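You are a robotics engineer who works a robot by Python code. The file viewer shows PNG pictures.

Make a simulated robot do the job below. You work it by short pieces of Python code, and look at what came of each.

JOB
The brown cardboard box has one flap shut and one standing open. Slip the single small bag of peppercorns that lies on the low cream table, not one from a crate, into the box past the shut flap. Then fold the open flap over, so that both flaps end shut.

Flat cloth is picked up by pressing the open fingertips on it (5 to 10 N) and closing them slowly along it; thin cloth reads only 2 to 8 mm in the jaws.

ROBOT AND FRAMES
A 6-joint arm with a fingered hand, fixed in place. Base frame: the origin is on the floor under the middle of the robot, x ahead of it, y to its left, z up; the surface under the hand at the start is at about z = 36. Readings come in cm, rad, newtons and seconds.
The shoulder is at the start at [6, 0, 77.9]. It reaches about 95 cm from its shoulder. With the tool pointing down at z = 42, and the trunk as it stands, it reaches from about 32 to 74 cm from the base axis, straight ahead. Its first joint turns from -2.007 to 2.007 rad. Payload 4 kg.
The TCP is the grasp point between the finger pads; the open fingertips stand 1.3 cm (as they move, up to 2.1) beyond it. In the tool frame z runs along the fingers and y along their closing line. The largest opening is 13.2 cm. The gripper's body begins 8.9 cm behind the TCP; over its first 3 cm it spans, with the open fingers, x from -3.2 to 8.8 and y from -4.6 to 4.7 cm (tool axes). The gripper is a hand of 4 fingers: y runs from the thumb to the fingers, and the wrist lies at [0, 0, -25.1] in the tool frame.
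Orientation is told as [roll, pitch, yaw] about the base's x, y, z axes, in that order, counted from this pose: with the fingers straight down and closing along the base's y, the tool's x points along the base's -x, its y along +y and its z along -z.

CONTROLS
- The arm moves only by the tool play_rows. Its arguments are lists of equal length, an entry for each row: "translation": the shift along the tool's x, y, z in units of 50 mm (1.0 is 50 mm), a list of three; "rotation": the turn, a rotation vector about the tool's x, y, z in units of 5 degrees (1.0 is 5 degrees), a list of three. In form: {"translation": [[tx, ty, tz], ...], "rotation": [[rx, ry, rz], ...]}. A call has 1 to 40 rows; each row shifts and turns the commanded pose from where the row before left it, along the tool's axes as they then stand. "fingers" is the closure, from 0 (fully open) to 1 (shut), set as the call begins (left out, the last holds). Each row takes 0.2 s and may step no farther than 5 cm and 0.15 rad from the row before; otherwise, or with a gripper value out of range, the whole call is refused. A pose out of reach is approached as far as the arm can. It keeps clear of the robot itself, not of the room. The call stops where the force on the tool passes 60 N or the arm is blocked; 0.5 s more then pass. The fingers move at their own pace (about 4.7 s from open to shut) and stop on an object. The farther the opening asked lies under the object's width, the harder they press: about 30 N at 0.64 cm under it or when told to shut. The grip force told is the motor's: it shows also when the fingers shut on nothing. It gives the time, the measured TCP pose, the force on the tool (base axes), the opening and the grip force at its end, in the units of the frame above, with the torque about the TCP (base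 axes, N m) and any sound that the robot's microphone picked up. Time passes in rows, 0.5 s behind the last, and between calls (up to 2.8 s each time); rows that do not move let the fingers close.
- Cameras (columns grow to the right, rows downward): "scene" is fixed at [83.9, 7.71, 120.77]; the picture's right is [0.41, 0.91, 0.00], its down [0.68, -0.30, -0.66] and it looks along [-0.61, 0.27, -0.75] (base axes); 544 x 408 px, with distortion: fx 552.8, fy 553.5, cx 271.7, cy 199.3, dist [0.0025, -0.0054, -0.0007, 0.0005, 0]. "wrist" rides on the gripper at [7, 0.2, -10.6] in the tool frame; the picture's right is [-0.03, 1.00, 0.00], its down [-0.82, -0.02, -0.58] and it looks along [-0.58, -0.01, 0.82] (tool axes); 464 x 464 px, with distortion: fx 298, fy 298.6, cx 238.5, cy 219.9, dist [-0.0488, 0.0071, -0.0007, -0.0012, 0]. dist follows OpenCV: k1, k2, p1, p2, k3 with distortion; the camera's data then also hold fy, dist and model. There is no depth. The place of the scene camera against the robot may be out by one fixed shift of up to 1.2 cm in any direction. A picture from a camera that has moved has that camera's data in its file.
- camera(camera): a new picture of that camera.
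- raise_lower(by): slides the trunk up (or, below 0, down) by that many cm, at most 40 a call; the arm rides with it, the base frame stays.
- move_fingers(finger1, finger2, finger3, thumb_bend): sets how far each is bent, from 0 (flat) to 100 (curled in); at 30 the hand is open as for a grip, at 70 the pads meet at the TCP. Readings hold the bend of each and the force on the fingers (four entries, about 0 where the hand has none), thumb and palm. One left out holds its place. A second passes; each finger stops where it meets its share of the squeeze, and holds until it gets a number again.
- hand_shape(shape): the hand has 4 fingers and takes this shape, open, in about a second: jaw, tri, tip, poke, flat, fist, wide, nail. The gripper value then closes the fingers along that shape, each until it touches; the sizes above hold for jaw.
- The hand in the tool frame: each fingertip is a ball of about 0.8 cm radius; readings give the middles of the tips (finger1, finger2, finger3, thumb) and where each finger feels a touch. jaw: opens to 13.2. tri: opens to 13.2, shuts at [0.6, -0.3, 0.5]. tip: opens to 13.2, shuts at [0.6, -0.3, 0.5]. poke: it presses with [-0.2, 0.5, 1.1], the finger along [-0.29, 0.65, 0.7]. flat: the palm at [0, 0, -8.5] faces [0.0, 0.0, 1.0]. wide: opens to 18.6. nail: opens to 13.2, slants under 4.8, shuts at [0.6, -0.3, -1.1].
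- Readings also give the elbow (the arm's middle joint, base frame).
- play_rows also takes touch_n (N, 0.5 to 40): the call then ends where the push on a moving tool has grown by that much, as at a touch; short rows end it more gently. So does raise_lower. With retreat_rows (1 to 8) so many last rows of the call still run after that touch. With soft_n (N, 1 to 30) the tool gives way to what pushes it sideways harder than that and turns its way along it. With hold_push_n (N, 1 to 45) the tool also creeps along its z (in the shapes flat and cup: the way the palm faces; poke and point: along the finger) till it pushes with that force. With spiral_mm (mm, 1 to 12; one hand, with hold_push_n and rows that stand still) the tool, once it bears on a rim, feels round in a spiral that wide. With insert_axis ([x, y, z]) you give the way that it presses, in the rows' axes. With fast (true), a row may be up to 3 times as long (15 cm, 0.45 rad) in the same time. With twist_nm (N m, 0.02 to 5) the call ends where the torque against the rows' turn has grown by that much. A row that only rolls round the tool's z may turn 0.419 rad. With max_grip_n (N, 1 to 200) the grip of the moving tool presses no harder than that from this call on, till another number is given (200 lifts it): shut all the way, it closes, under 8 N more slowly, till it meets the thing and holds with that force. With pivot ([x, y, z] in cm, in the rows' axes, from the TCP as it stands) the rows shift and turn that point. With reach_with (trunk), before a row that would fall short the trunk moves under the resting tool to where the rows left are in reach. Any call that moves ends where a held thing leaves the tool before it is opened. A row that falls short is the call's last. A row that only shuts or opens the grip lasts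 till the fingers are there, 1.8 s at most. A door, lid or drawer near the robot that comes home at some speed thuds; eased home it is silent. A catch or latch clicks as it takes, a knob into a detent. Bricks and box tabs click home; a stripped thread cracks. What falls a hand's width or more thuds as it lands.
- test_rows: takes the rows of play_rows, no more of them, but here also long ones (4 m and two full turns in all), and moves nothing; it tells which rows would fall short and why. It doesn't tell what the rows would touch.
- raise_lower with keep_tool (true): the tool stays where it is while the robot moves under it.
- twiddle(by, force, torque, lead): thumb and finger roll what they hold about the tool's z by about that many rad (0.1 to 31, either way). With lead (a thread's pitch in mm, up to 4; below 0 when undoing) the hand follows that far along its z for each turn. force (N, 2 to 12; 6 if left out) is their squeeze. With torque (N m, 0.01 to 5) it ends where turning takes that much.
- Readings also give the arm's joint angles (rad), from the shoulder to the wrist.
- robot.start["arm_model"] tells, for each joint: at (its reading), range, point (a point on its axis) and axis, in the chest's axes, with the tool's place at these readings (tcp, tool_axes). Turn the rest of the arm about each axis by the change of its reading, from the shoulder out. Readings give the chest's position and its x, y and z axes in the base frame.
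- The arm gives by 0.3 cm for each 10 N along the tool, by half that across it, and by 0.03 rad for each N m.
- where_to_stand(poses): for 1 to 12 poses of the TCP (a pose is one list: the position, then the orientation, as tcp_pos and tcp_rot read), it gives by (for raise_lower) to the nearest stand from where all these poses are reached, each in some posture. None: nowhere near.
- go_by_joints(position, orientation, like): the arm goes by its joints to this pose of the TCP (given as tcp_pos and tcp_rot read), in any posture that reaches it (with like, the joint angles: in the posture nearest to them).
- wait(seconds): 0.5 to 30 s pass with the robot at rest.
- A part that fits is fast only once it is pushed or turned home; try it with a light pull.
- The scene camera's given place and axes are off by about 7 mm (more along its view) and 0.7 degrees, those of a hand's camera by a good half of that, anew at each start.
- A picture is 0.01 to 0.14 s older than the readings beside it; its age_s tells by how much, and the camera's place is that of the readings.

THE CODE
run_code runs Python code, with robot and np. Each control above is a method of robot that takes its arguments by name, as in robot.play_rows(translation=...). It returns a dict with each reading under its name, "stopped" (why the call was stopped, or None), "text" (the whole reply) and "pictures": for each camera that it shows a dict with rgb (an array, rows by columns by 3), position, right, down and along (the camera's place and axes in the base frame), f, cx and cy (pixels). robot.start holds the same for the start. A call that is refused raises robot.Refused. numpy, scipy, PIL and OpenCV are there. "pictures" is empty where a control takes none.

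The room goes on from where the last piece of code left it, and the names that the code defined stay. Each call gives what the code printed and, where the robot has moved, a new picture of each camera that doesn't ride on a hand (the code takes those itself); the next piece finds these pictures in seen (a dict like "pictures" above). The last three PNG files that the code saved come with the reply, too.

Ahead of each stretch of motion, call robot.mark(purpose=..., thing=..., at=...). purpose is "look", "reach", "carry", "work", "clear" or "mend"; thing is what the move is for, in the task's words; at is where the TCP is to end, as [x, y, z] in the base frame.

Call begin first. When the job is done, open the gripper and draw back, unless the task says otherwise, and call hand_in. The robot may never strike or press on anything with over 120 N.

Request:
begin()

```text
The code runs in /workdir/runs/start0.
t: 0.0
tcp_pos: [55.16, 4.49, 70.56]
tcp_rot: [-0.002, -0.001, -0.001]
force: [0.2, 0.3, 0.1]
torque: [0.04, 0.02, -0.03]
grip_width: 13.19
grasp_force: 0.1
shape: jaw
bend: [30.0, 30.0, 30.0, 30.0]
finger forces: [0.1, 0.0, 0.0, 0.0, 0.0, 0.1]
fingertips: [[1.82, 7.43, 0.5], [-1.81, 7.36, 0.52], [-1.75, -7.41, 0.49], [1.79, -7.42, 0.5]]
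joint angles: [-0.093, 0.524, 0.0, 1.656, 0.0, 0.962, -1.478]
elbow: [28.61, 2.23, 109.93]
trunk travel left (down, up): [-48.6, 50.4]
chest position: [-0.0, 0.01, 77.89]
chest axes: [[1.0, 0.0002, 0.0], [-0.0002, 1.0, 0.0], [0.0, 0.0, 1.0]]
at 0 s; pictures: scene
```

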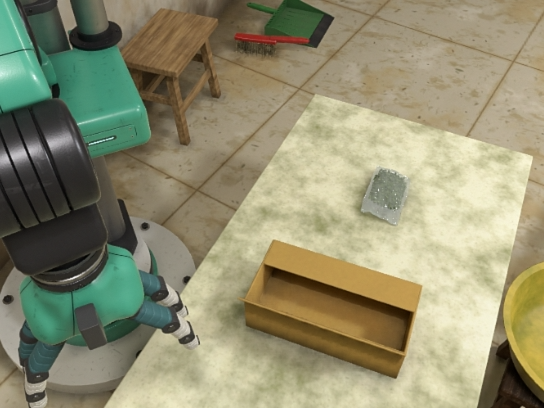

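```python
from PIL import Image
import cv2, json
print({k:(v if k not in('pictures',) else None) for k,v in robot.start.items()})
s=robot.camera(camera='scene'); w=robot.camera(camera='wrist')
S0=s['pictures']['scene']; W0=w['pictures']['wrist']
for p in (S0,W0): print({k:v for k,v in p.items() if k!='rgb'})
Image.fromarray(S0['rgb']).resize((1632,1224),Image.LANCZOS).save('s.png')
Image.fromarray(W0['rgb']).resize((928,928),Image.LANCZOS).save('w.png')
```

```text
{'stopped': None, 'text': 't: 0.0\ntcp_pos: [55.16, 4.49, 70.56]\ntcp_rot: [-0.002, -0.001, -0.001]\nforce: [0.2, 0.3, 0.1]\ntorque: [0.04, 0.02, -0.03]\ngrip_width: 13.19\ngrasp_force: 0.1\nshape: jaw\nbend: [30.0, 30.0, 30.0, 30.0]\nfinger forces: [0.1, 0.0, 0.0, 0.0, 0.0, 0.1]\nfingertips: [[1.82, 7.43, 0.5], [-1.81, 7.36, 0.52], [-1.75, -7.41, 0.49], [1.79, -7.42, 0.5]]\njoint angles: [-0.093, 0.524, 0.0, 1.656, 0.0, 0.962, -1.478]\nelbow: [28.61, 2.23, 109.93]\ntrunk travel left (down, up): [-48.6, 50.4]\nchest position: [-0.0, 0.01, 77.89]\nchest axes: [[1.0, 0.0002, 0.0], [-0.0002, 1.0, 0.0], [0.0, 0.0, 1.0]]', 't': 0.0, 'tcp_pos': [55.16, 4.49, 70.56], 'tcp_rot': [-0.002, -0.001, -0.001], 'force': [0.2, 0.3, 0.1], 'torque': [0.04, 0.02, -0.03], 'grip_width': 13.19, 'grasp_force': 0.1, 'shape': 'jaw', 'bend': [30.0, 30.0, 30.0, 30.0], 'finger forces': [0.1, 0.0, 0.0, 0.0, 0.0, 0.1], 'fingertips': [[1.82, 7.43, 0.5], [-1.81, 7.36, 0.52], [-1.75, -7.41, 0.49], [1.79, -7.42, 0.5]], 'joint angles': [-0.093, 0.524, 0.0, 1.656, 0.0, 0.962, -1.478], 'elbow': [28.61, 2.23, 109.93], 'trunk travel left (down, up)': [-48.6, 50.4], 'chest position': [-0.0, 0.01, 77.89], 'chest axes': [[1.0, 0.0002, 0.0], [-0.0002, 1.0, 0.0], [0.0, 0.0, 1.0]], 'pictures': None, 'arm_model': {'at': [-0.09233, 0.52308, 0.0, 1.65632,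 -0.00017, 0.9622, -1.47864], 'range': [[-1.95477, 1.95477], [-0.31416, 2.70526], [0.0, 0.0], [0.03491, 2.56563], [-2.86234, 2.86234], [-2.00713, 2.00713], [-3.00197, 3.00197]], 'point': [[6.0, 0.0, -10.0], [6.0, 0.0, 0.0], [11.82, 0.54, 10.13], [28.6, 2.09, 31.91], [38.57, 3.01, 29.48], [55.25, 4.56, 17.81], [55.25, 4.56, 10.81]], 'axis': [[0.0, 0.0, -1.0], [-0.0922, 0.9957, 0.0], [0.0, 0.0, 0.0], [-0.0922, 0.9957, 0.0], [0.817, 0.0756, -0.5716], [-0.0922, 0.9957, -0.0001], [0.0, -0.0001, -1.0]], 'slides': [False, False, False, False, False, False, False], 'tcp': [55.25, 4.56, -7.32], 'tool_axes': [[-1.0, -0.0002, 0.0], [-0.0002, 1.0, -0.0001], [0.0, -0.0001, -1.0]]}}
{'position': array([ 83.9 ,   7.71, 120.77]), 'right': array([0.4075, 0.9132, 0.    ]), 'down': array([ 0.6825, -0.3046, -0.6644]), 'along': array([-0.6067,  0.2707, -0.7474]), 'f': 552.8, 'cx': 271.7, 'cy': 199.3, 'fy': 553.5, 'dist': array([ 0.0025, -0.0054, -0.0007,  0.0005,  0.    ]), 'model': 'radial', 'age_s': 0.048}
{'position': array([48.18,  4.67, 81.1 ]), 'right': array([ 2.610e-02,  9.997e-01, -9.000e-04]), 'down': array([ 0.8158, -0.0208,  0.578 ]), 'along': array([ 0.5778, -0.0158, -0.816 ]), 'f': 298.0, 'cx': 238.5, 'cy': 219.9, 'fy': 298.6, 'dist': array([-0.0488,  0.0071, -0.0007, -0.0012,  0.    ]), 'model': 'radial', 'age_s': 0.041}
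at 0 s; pictures: s.png, w.png
```

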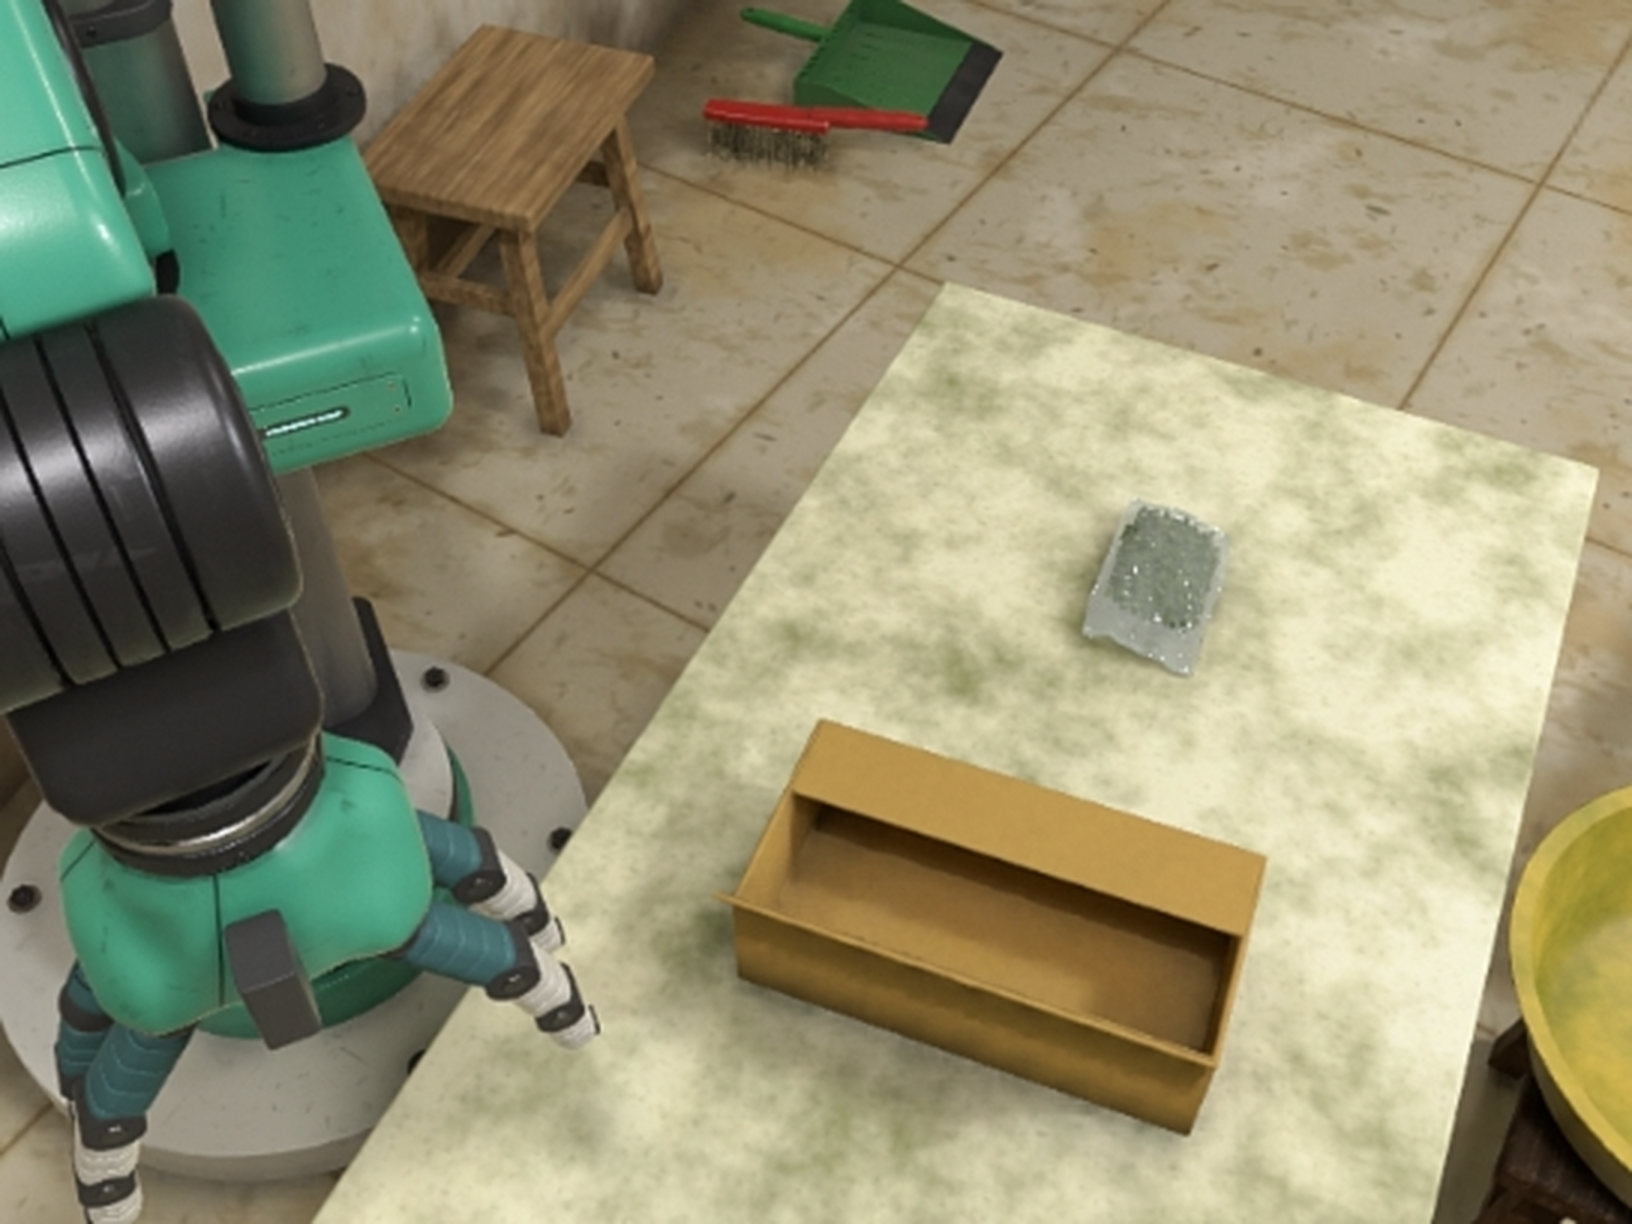

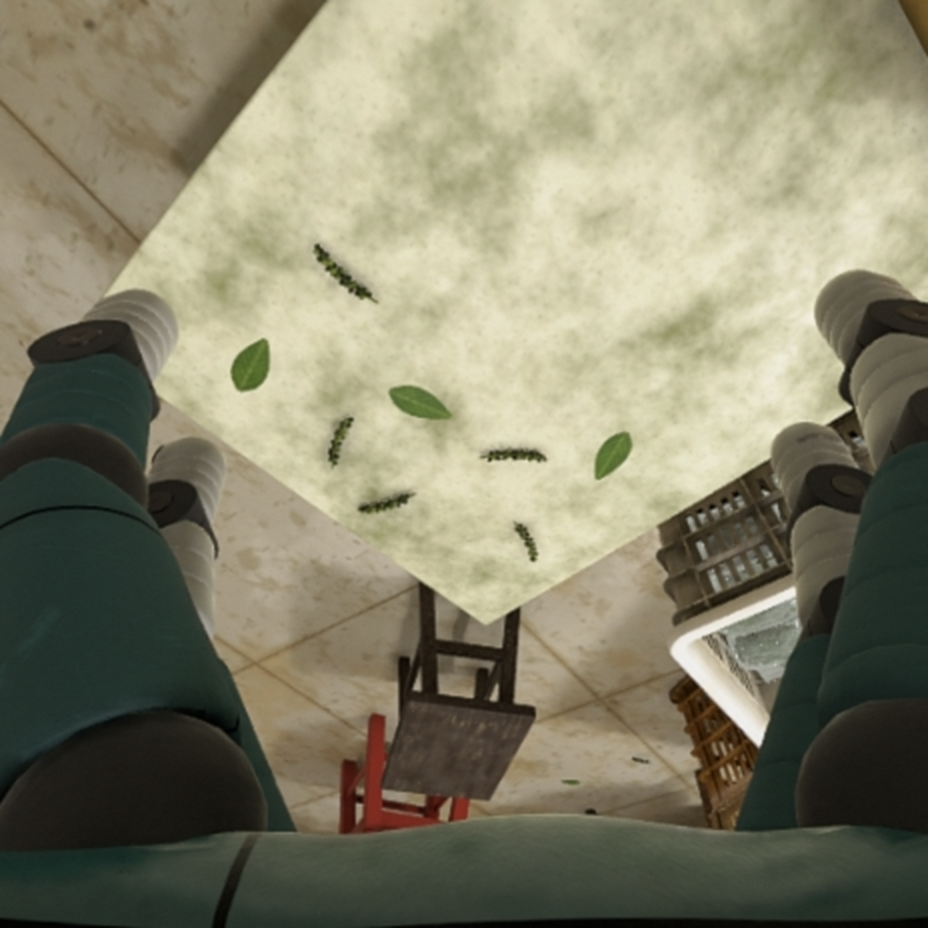

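```python
def K(p): return np.array([[p['f'],0,p['cx']],[0,p.get('fy',p['f']),p['cy']],[0,0,1.]])
def ray(p,u,v):
    n=cv2.undistortPoints(np.array([[[u,v]]],float),K(p),np.array(p['dist'],float))[0,0]
    d=n[0]*np.array(p['right'])+n[1]*np.array(p['down'])+np.array(p['along']); return d/np.linalg.norm(d)
def onz(p,u,v,z):
    d=ray(p,u,v); o=np.array(p['position']); return o+d*(z-o[2])/d[2]
def proj(p,X):
    X=np.atleast_2d(np.array(X,float))-np.array(p['position'])
    C=np.stack([X@p['right'],X@p['down'],X@p['along']],1)
    return cv2.projectPoints(C,np.zeros(3),np.zeros(3),K(p),np.array(p['dist'],float))[0][:,0]
def crop(p,x0,y0,x1,y1,k,name):
    im=Image.fromarray(p['rgb'][y0:y1,x0:x1]).resize(((x1-x0)*k,(y1-y0)*k),Image.BICUBIC); im.save(name); return im
np.set_printoptions(precision=2,suppress=True)
crop(S0,230,225,440,390,7,'a.png'); crop(S0,345,155,425,235,12,'b.png')
f=lambda a:((a[0]+.5)/3-.5,(a[1]+.5)/3-.5)
for n,a in dict(bl=(740,975),br=(1188,1135),t1=(946,283),t2=(1598,468),g1=(1137,500),g2=(1230,535),g3=(1191,675),g4=(1083,636)).items(): print(n,onz(S0,*f(a),36))
for z in (42,43,44,45,46,48):
    print(z,[onz(S0,*f(a),z)[:2] for a in [(821,719),(1267,857),(1243,937),(792,793),(735,897),(1216,1057)]])
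```

```text
bl [39.46 22.79 36.  ]
br [57.91 40.94 36.  ]
t1 [-12.27  62.32  36.  ]
t2 [26.78 96.08 36.  ]
g1 [15.82 63.45 36.  ]
g2 [21.51 67.62 36.  ]
g3 [31.23 58.18 36.  ]
g4 [25.42 53.4  36.  ]
42 [array([28.83, 32.6 ]), array([47.8 , 51.37]), array([51.52, 47.3 ]), array([33.03, 28.89]), array([38.09, 23.28]), array([56.81, 42.14])]
43 [array([29.53, 32.28]), array([48.26, 50.82]), array([51.93, 46.8 ]), array([33.68, 28.62]), array([38.67, 23.08]), array([57.15, 41.7 ])]
44 [array([30.23, 31.97]), array([48.72, 50.26]), array([52.34, 46.29]), array([34.32, 28.35]), array([39.25, 22.88]), array([57.49, 41.26])]
45 [array([30.93, 31.65]), array([49.18, 49.71]), array([52.75, 45.79]), array([34.97, 28.08]), array([39.83, 22.69]), array([57.84, 40.82])]
46 [array([31.63, 31.34]), array([49.64, 49.15]), array([53.16, 45.29]), array([35.61, 27.81]), array([40.41, 22.49]), array([58.18, 40.39])]
48 [array([33.02, 30.7 ]), array([50.55, 48.05]), array([53.99, 44.28]), array([36.91, 27.27]), array([41.58, 22.09]), array([58.87, 39.51])]
at 0 s; pictures: a.png, b.png
```

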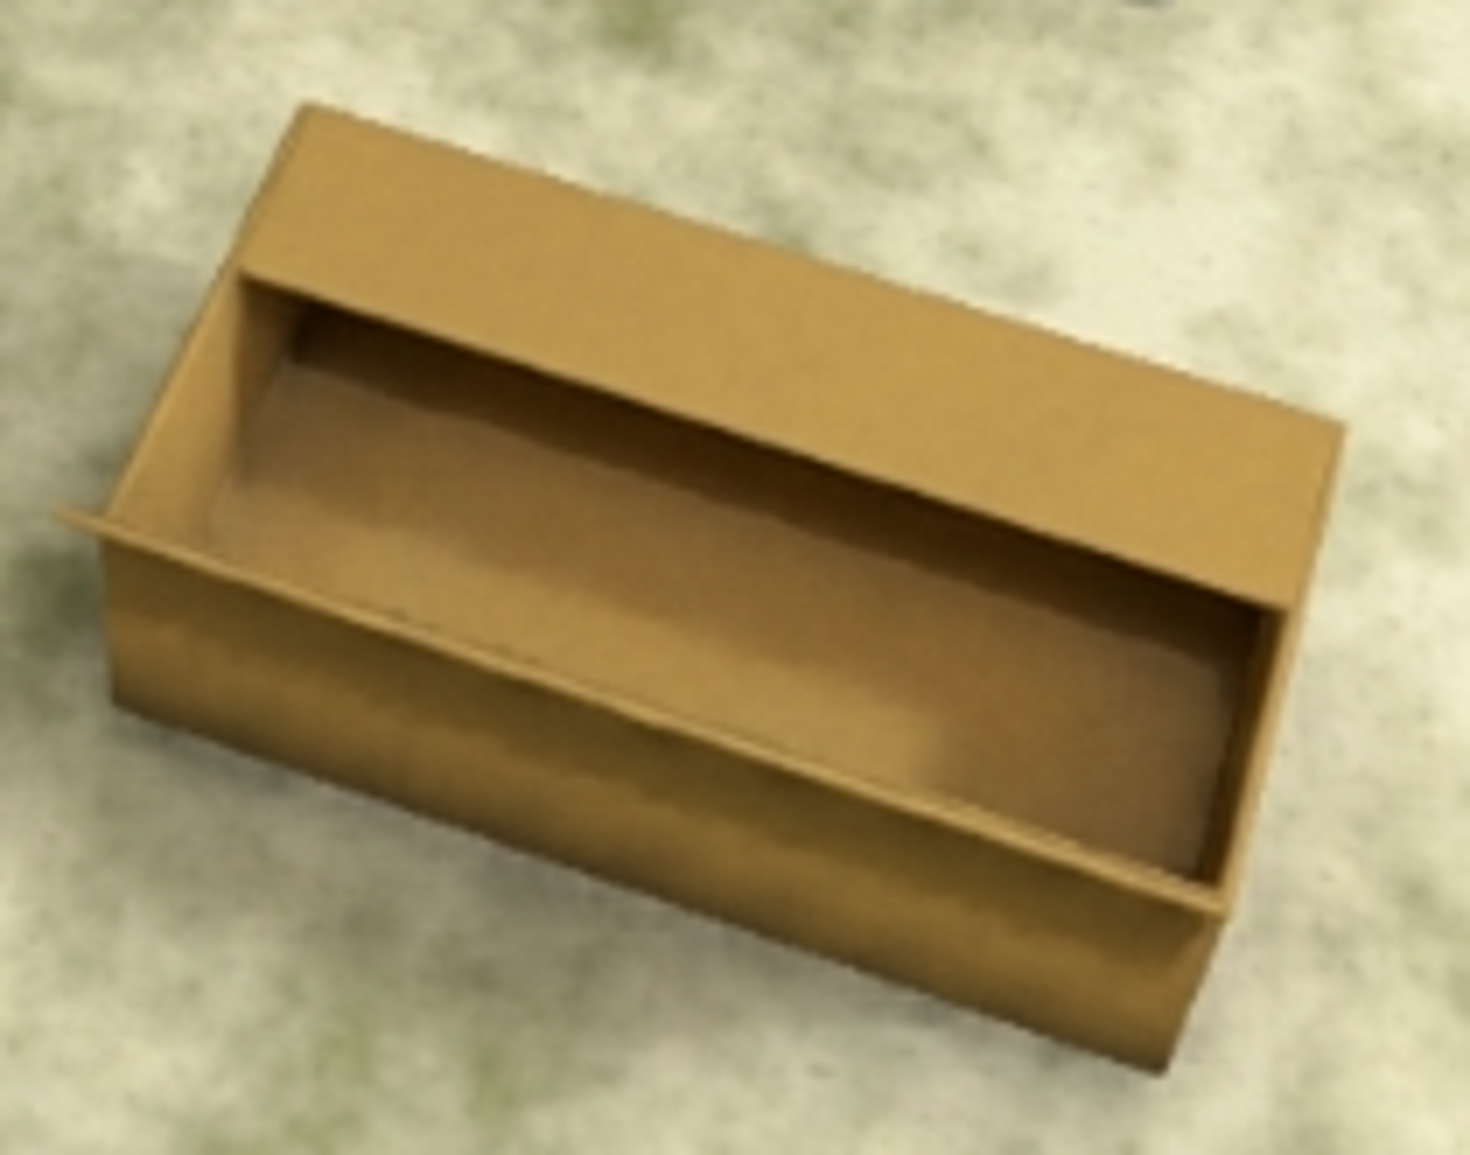

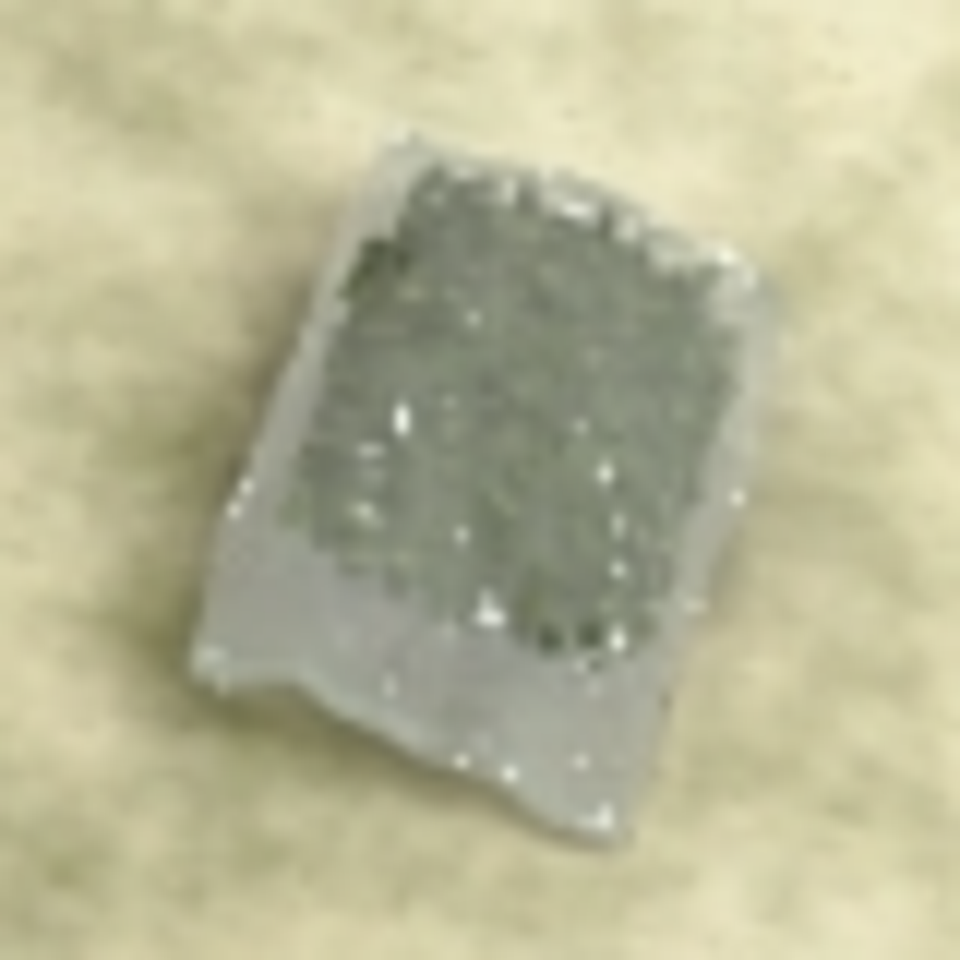

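```python
from scipy.spatial.transform import Rotation as Rot, Slerp
from scipy.optimize import least_squares
from scipy.interpolate import PchipInterpolator, CubicSpline
R0=np.diag([-1.,1,-1])
def Rof(rpy): return Rot.from_euler('xyz',rpy).as_matrix()@R0
def rpyof(R): return Rot.from_matrix(R@R0.T).as_euler('xyz')
def Ryt(yaw,tilt=0,roll=0):  # degrees; tilt>0: fingers point toward the camera side (tool +x)
    return Rof([0,0,np.radians(yaw)])@Rot.from_rotvec([0,np.radians(tilt),0]).as_matrix()@Rot.from_rotvec([np.radians(roll),0,0]).as_matrix()
last=robot.start
def cur(): return np.array(last['tcp_pos'],float),Rof(last['tcp_rot'])
def rows_from(poses,start=None):
    p,R=start or cur(); T=[];Q=[]
    for p2,R2 in poses:
        T.append((R.T@(np.array(p2)-p)/5).tolist()); Q.append((np.degrees(Rot.from_matrix(R.T@R2).as_rotvec())/5).tolist()); p,R=np.array(p2),R2
    return T,Q
def path(way,v=3.0,w=0.09,start=None,nmin=3):
    p,R=start or cur()
    P=np.array([p]+[np.array(a,float) for a,_ in way]); Rs=[R]+[b for _,b in way]
    d=[max(np.linalg.norm(P[i+1]-P[i])/v,Rot.from_matrix(Rs[i].T@Rs[i+1]).magnitude()/w,1e-3) for i in range(len(way))]
    s=np.r_[0,np.cumsum(d)]; n=max(nmin,int(np.ceil(s[-1]*1.25)))
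    t=np.arange(1,n+1)/n; a=0.2
    e=np.where(t<a,t*t/(2*a),np.where(t>1-a,(1-a)-(1-t)**2/(2*a),t-a/2))/(1-a)
    ss=np.clip(e*s[-1],0,s[-1])
    PP=PchipInterpolator(s,P)(ss); RR=Slerp(s,Rot.from_matrix(Rs))(ss).as_matrix()
    return list(zip(PP,RR))
def show(r):
    print({k:r.get(k) for k in ('t','stopped','tcp_pos','tcp_rot','force','torque','grip_width','grasp_force')})
def play(poses,full=False,**kw):
    global last
    T,Q=rows_from(poses); last=robot.play_rows(translation=T,rotation=Q,**kw)
    print(last['text']) if full else show(last)
    return last
def test(poses,start=None):
    T,Q=rows_from(poses,start); print(robot.test_rows(translation=T,rotation=Q)['text'])
def pic(c,name=None,k=2):
    p=robot.camera(camera=c)['pictures'][c]
    if name: Image.fromarray(p['rgb']).resize((p['rgb'].shape[1]*k,p['rgb'].shape[0]*k),Image.LANCZOS).save(name)
    return p
pp=path([([39,42,68],Ryt(-35)),([25,59,55],Ryt(-45))]); print(len(pp)); test(pp)
print(proj(S0,[[48.18,4.67,81.1],[55.16-1.82,4.49+7.43,70.06],[55.16+1.82,4.49+7.36,70.06],[55.16+1.75,4.49-7.41,70.06]])*3)
```

```text
28
every row is in reach
fingertips at the last pose, as now bent (base frame): [[28.9, 65.5, 54.7], [31.5, 63.0, 54.7], [21.0, 52.5, 54.6], [18.5, 55.1, 54.6]]
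[[ 246.11  693.23]
 [ 567.29  930.87]
 [ 599.85 1019.38]
 [ 147.68 1195.14]]
at 0 s; pictures: scene
```

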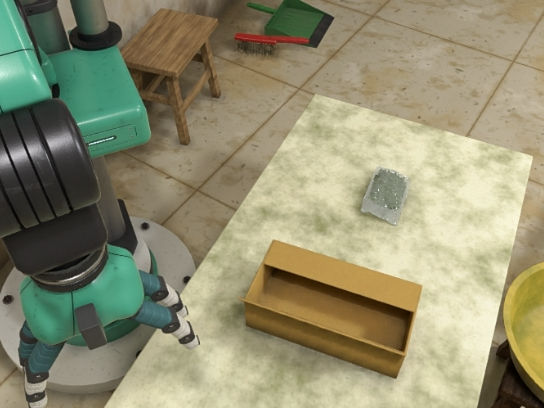

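```python
robot.mark(purpose='reach',thing='small bag of peppercorns',at=[37,42,63])
play(path([([37,42,63],Ryt(-38))],v=3.6))
W1=pic('wrist','w.png',3)
```

```text
{'t': 3.5, 'stopped': None, 'tcp_pos': [37.03, 42.11, 63.1], 'tcp_rot': [0.004, -0.001, -0.659], 'force': [0.3, 0.3, -0.4], 'torque': [-0.02, 0.01, 0.03], 'grip_width': 13.19, 'grasp_force': 0.0}
at 4 s; pictures: scene, w.png
```

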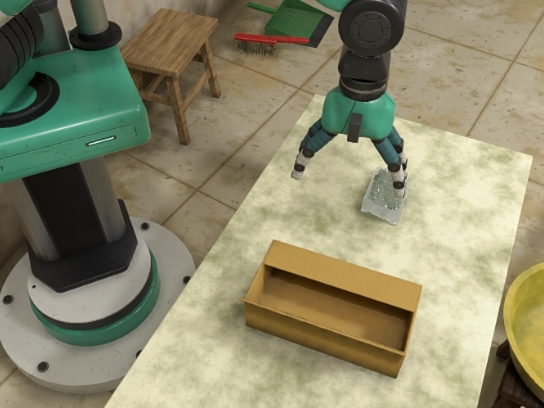

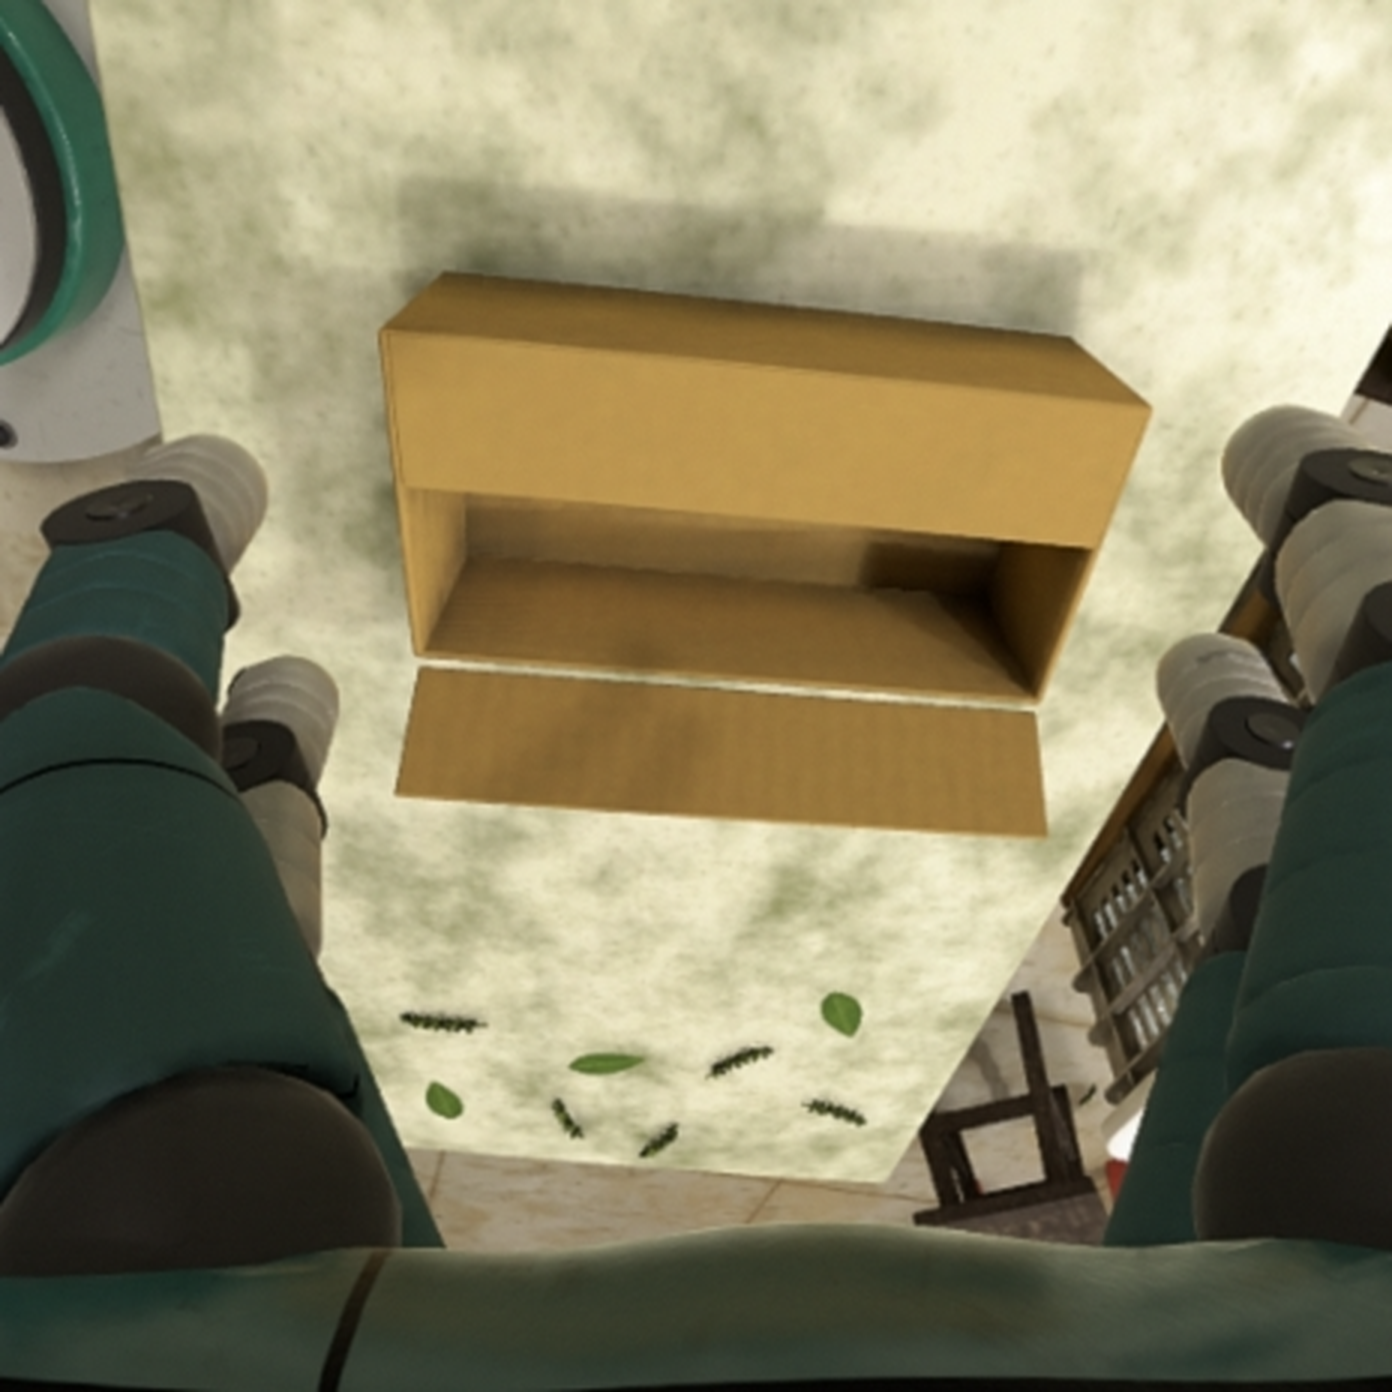

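```python
S1=seen['scene']
def tri(obs):
    A=np.zeros((3,3));b=np.zeros(3)
    for p,uv in obs:
        d=ray(p,*uv);M=np.eye(3)-np.outer(d,d);A+=M;b+=M@np.array(p['position'])
    X=np.linalg.solve(A,b)
    return X,[round(float(np.linalg.norm(np.cross(X-p['position'],ray(p,*uv)))),2) for p,uv in obs]
fa=lambda a:((a[0]+.5)/7-.5+230,(a[1]+.5)/7-.5+225)
f2=lambda a:((a[0]+.5)/2-.5,(a[1]+.5)/2-.5)
U=np.array([1,1,0])/2**.5;V=np.array([-1,1,0])/2**.5
pts=dict(farL=((303,100),(381,329)),farR=((1347,428),(1152,406)),midR=((1290,612),(1095,549)),midL=((238,268),(407,485)),tipL=((52,513),(396,795)),tipR=((1225,912),(1048,837)))
for n,(a,b) in pts.items():
    X,e=tri([(S0,fa(a)),(W1,f(b))]); print(n,X,e,'uv',round(X@U,2),round(X@V,2))
for a,b in [((250,365),(444,1100)),((613,456),(841,1014)),((418,402),(604,1063)),((487,624),(886,1182)),((514,455),(740,1061))]:
    print(tri([(W0,f2(a)),(W1,f(b))]))
for a,z in [((443,272),36),((1072,338),36),((414,657),45),((1044,702),45),((467,559),36.3)]:
    X=onz(W1,*f(a),z);print(X,round(X@U,2),round(X@V,2))
crop(S1,280,60,430,230,7,'a.png')
```

```text
farL [30.42 32.42 43.59] [0.66, 0.66] uv 44.44 1.41
farR [48.88 50.91 43.99] [0.64, 0.64] uv 70.56 1.43
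midR [52.57 46.88 44.17] [0.67, 0.67] uv 70.32 -4.02
midL [34.58 28.85 43.82] [0.66, 0.66] uv 44.85 -4.05
tipL [42.04 21.3  48.84] [0.64, 0.64] uv 44.79 -14.67
tipR [59.78 39.55 48.97] [0.76, 0.76] uv 70.24 -14.31
(array([ 72.22, -15.53,  35.68]), [0.31, 0.31])
(array([82.46, 16.68, 35.95]), [0.13, 0.13])
(array([76.25, -1.31, 35.77]), [0.27, 0.27])
(array([107.91,   4.31,  35.53]), [0.22, 0.22])
(array([82.2 ,  7.33, 36.08]), [0.32, 0.32])
[30.88 33.18 36.  ] 45.3 1.63
[49.1  51.45 36.  ] 71.1 1.67
[39.78 24.57 45.  ] 45.5 -10.75
[57.58 42.69 45.  ] 70.9 -10.53
[40.17 24.34 36.3 ] 45.61 -11.2
at 4 s; pictures: a.png
```

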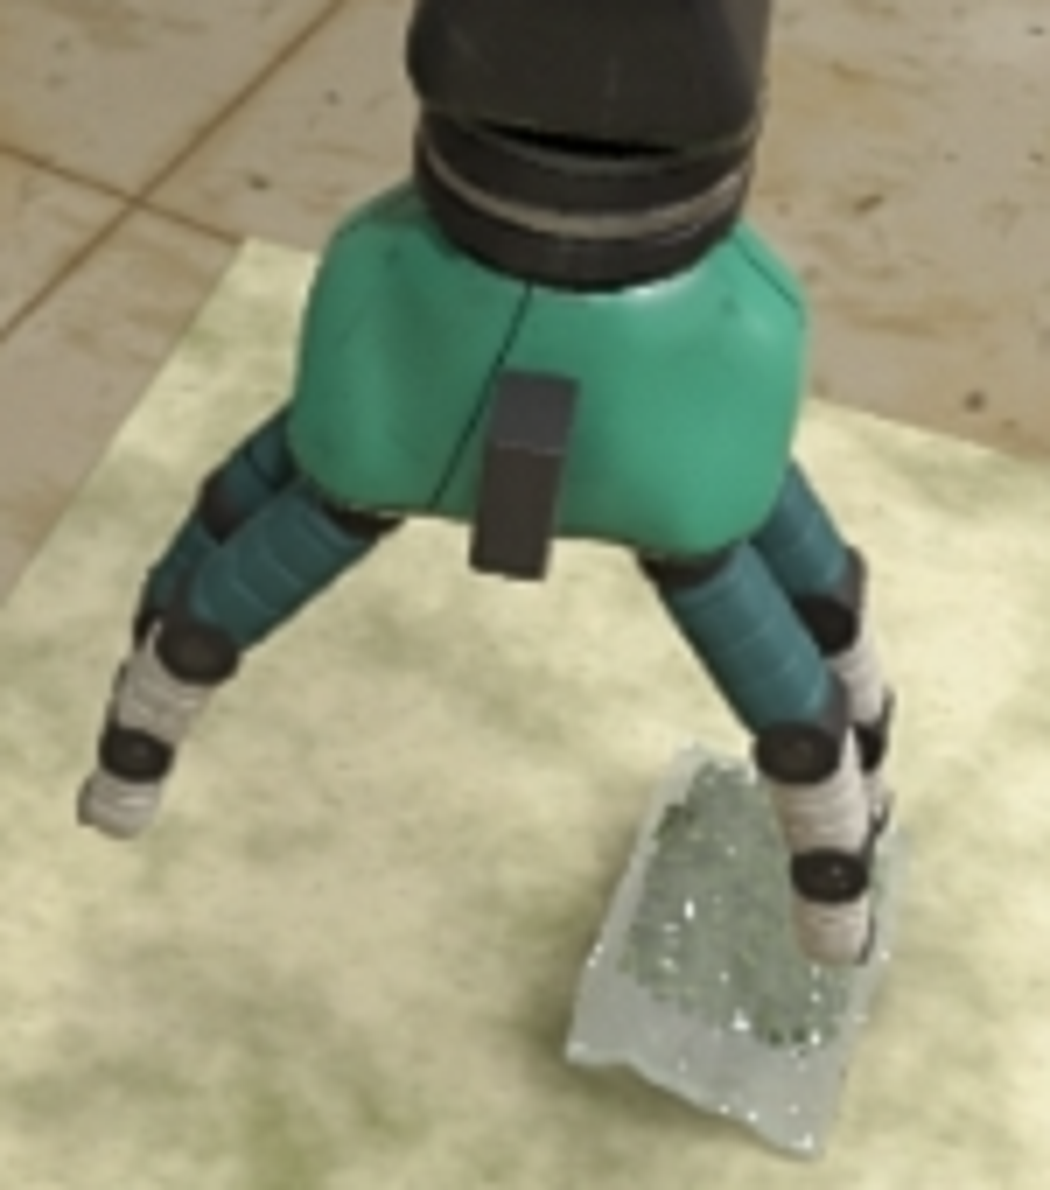

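```python
Z=np.array([0,0,1.])
def uvz(u,v,z): return u*U+v*V+z*Z
def touv(X): X=np.array(X,float); return np.array([X@U,X@V,X[2]])
g=uvz(60,21.5,51)
robot.mark(purpose='reach',thing='small bag of peppercorns',at=g.tolist())
R1=dict(last)
play(path([(g,Ryt(-45,22))],v=3.4))
W2=pic('wrist','w.png',3)
```

```text
{'t': 5.7, 'stopped': None, 'tcp_pos': [27.27, 57.35, 51.14], 'tcp_rot': [-0.005, 0.388, -0.789], 'force': [0.3, -0.3, 0.0], 'torque': [-0.03, 0.02, -0.02], 'grip_width': 13.19, 'grasp_force': 0.0}
at 6 s; pictures: scene, w.png
```

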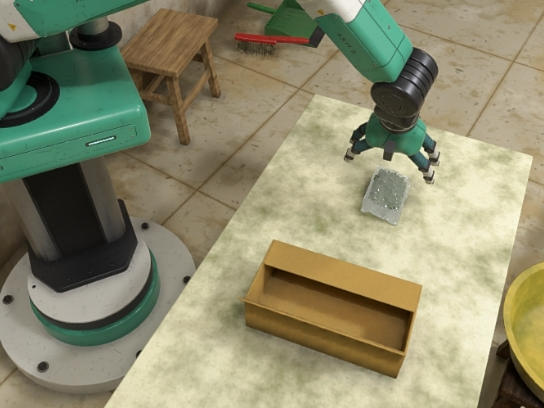

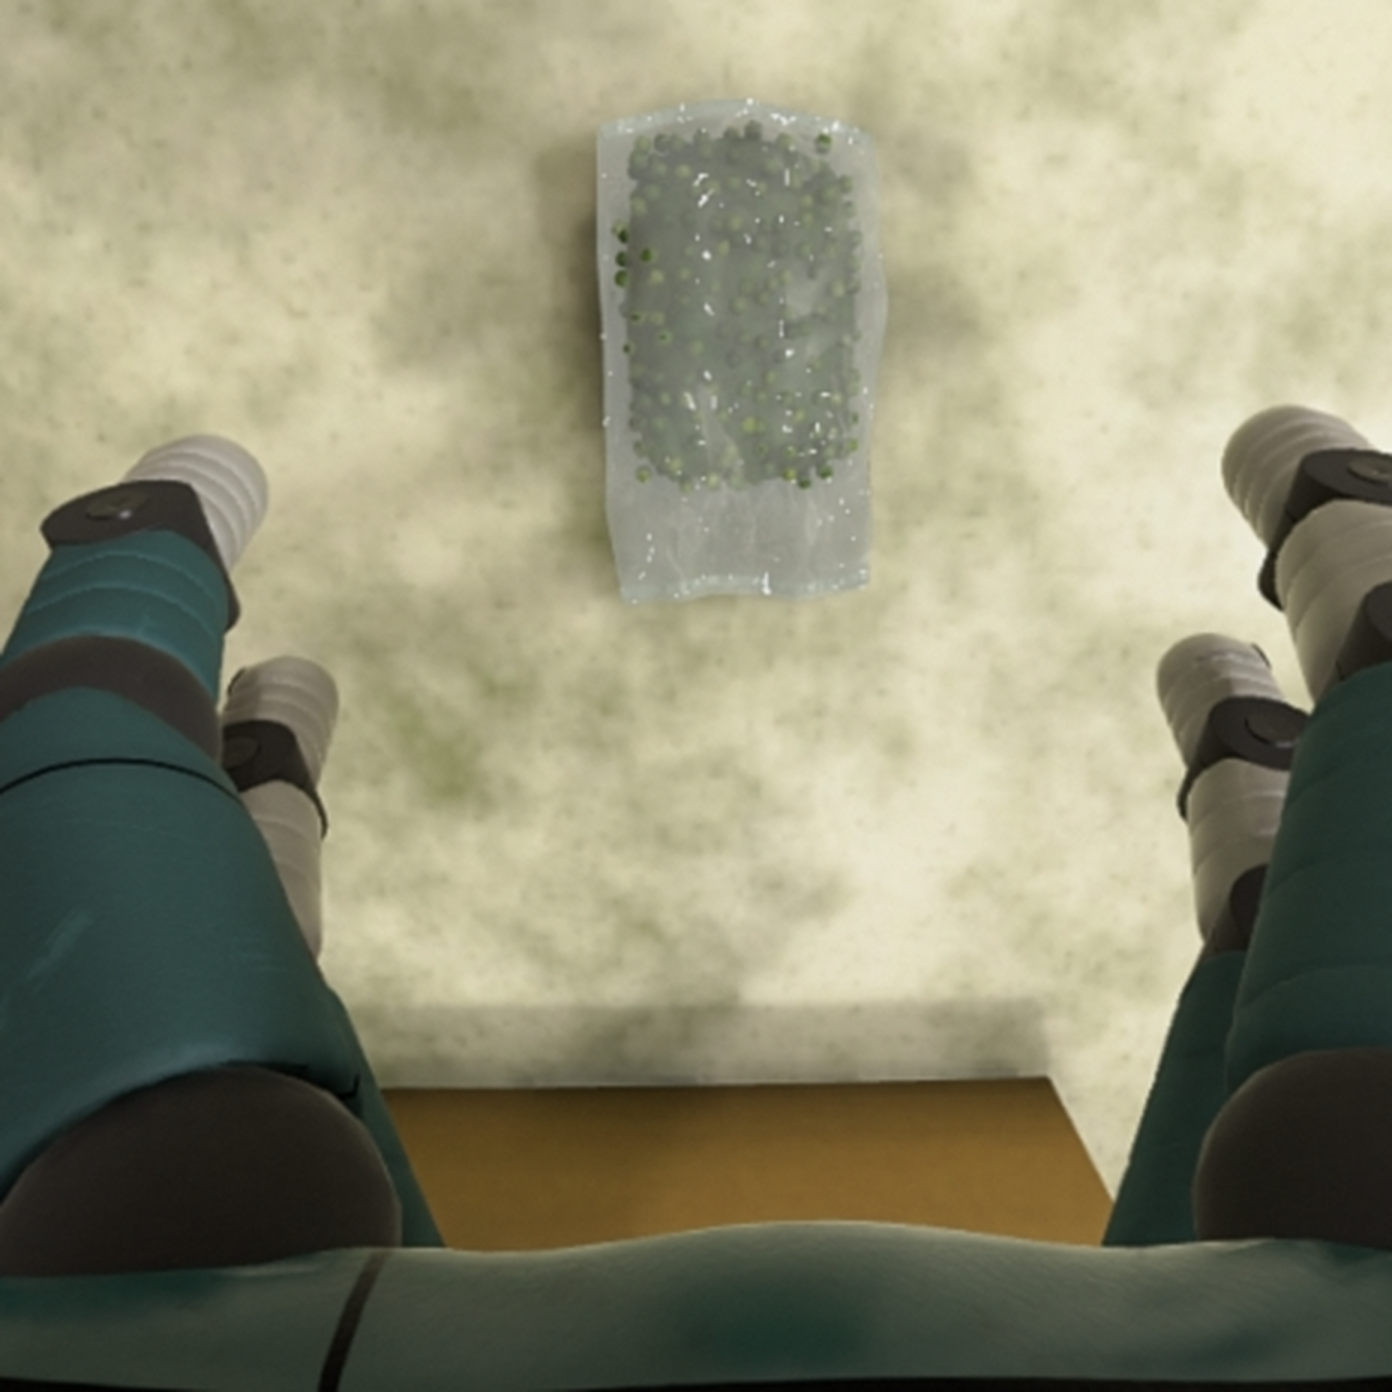

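```python
S2=seen['scene']; R2=dict(last)
crop(W2,175,20,320,215,7,'a.png')
# average several scene pictures
acc=np.mean([pic('scene')['rgb'].astype(float) for i in range(6)],0)
Sa=dict(S2); Sa['rgb']=acc.astype(np.uint8)
crop(Sa,335,135,445,235,12,'b.png')
def adj(p,dt,dr):
    q=dict(p); B=np.stack([p['right'],p['down'],p['along']],1)
    B2=B@Rot.from_rotvec(dr).as_matrix(); q['position']=p['position']+B@dt
    q['right'],q['down'],q['along']=B2.T; return q
fb=lambda a:((a[0]+.5)/12-.5+345,(a[1]+.5)/12-.5+155)
fc=lambda a:((a[0]+.5)/7-.5+280,(a[1]+.5)/7-.5+60)
def tipw(r,i): return np.array(r['tcp_pos'])+Rof(r['tcp_rot'])@np.array(r['fingertips'][i])
def boxpt(b,su,v,z):
    u0,v0,a,L=b[:4]; c,s_=np.cos(a),np.sin(a); return uvz(u0+c*su*L/2-s_*v,v0+s_*su*L/2+c*v,z)
def res(x):
    S=adj(S0,x[0:3],x[3:6]); w0,w1,w2=[adj(p,x[6:9],x[9:12]) for p in (W0,W1,W2)]
    zt=x[12]; b=x[13:]; Wd,H,vm,zm,vt,ztp=b[4:10]; r=[]
    def o(p,X,uv,wt=1): r.extend((proj(p,X)[0]-uv)*wt)
    k=1-0.6/b[3]
    for n,X in dict(farL=boxpt(b,-1,Wd/2,H),farR=boxpt(b,1,Wd/2,H),midL=boxpt(b,-k,vm,zm),midR=boxpt(b,k,vm,zm),tipL=boxpt(b,-k,vt,ztp),tipR=boxpt(b,k,vt,ztp)).items():
        o(S,X,fa(pts[n][0])); o(w1,X,f(pts[n][1]))
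    o(S,boxpt(b,-1,-Wd/2,zt),fa((112,703))); o(S,boxpt(b,1,-Wd/2,zt),fa((1165,1078)))
    o(w1,boxpt(b,-1,Wd/2,zt),f((443,272))); o(w1,boxpt(b,1,Wd/2,zt),f((1072,338))); o(w2,boxpt(b,1,Wd/2,zt),f((1050,1076)))
    o(w1,boxpt(b,-1,-Wd/2,H-.2),f((414,657))); o(w1,boxpt(b,1,-Wd/2,H-.2),f((1044,702)))
    for a,c in [((250,365),(444,1100)),((613,456),(841,1014)),((418,402),(604,1063)),((487,624),(886,1182))]:
        o(w1,onz(w0,*f2(a),zt),f(c),.7)
    o(S,tipw(robot.start,1),f((578,1028)),.5); o(S,tipw(R1,1),fc((832,935)),.5); o(S,tipw(R1,2),fc((122,805)),.5)
    for i,a in enumerate([(1290,468),(1212,685),(287,705),(205,495)]): o(w2,tipw(R2,i),f(a),.25)
    r.extend(x[0:3]/.7); r.extend(x[3:6]/.01); r.extend(x[6:9]/.3); r.extend(x[9:12]/.006)
    return np.array(r)
x0=np.r_[np.zeros(12),36,58,-4.6,0,26,12.4,44.6,-4.5+4.6,44.7,-10,49.5]
sol=least_squares(res,x0); x=sol.x
print(np.round(x[:12],3).tolist(),x[12:],np.degrees(x[15])); print(sol.fun)
cS=lambda p:adj(p,x[0:3],x[3:6]); cW=lambda p:adj(p,x[6:9],x[9:12])
for a,b in [((398,132),(599,124)),((785,292),(874,133)),((625,848),(869,585)),((188,672),(624,604)),((545,640),(790,474)),((590,635),(826,472)),((375,255),(621,233)),((355,285),(621,278))]:
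    X,e=tri([(cS(S0),fb(a)),(cW(W2),f(b))]); print(touv(X),e)
print(touv(last['tcp_pos']))
```

```text
[0.566, -0.263, 0.104, -0.002, 0.004, -0.005, -0.327, 0.218, -0.059, 0.001, -0.004, 0.002] [35.88 57.8  -5.   -0.   25.91 12.88 44.42  1.05 44.46 -9.29 49.32] -0.045506802740532114
[ 0.21  0.21 -0.79  0.43 -0.22 -0.55  0.88  0.57 -0.33  0.46 -1.05  0.32
 -0.5  -0.28 -0.16 -0.54  0.51 -0.04  0.03 -0.31  0.75  0.4   0.    0.37
  0.16  0.51 -0.77 -0.18  0.53 -0.1   0.06 -0.41  0.93  0.09  1.   -1.
 -1.43  0.05 -0.61 -0.11  0.42 -0.18 -0.4  -0.26 -0.66  0.14 -0.39 -0.35
  0.46 -0.38  0.52 -0.22 -0.17  0.22 -0.33 -0.08 -0.13 -0.12  0.24  0.49
  0.81 -0.38  0.15 -0.15  0.35 -0.46 -1.09  0.73 -0.2   0.12 -0.72  0.35]
[56.66 32.   38.39] [0.2, 0.2]
[63.89 32.09 36.87] [0.09, 0.09]
[63.96 19.47 36.03] [0.13, 0.13]
[56.47 19.3  37.52] [0.1, 0.1]
[61.63 22.94 36.56] [0.24, 0.24]
[62.49 22.96 36.98] [0.07, 0.07]
[57.   29.46 37.83] [0.16, 0.16]
[56.94 28.24 38.22] [0.11, 0.11]
[59.84 21.27 51.14]
at 6 s; pictures: a.png, b.png
```

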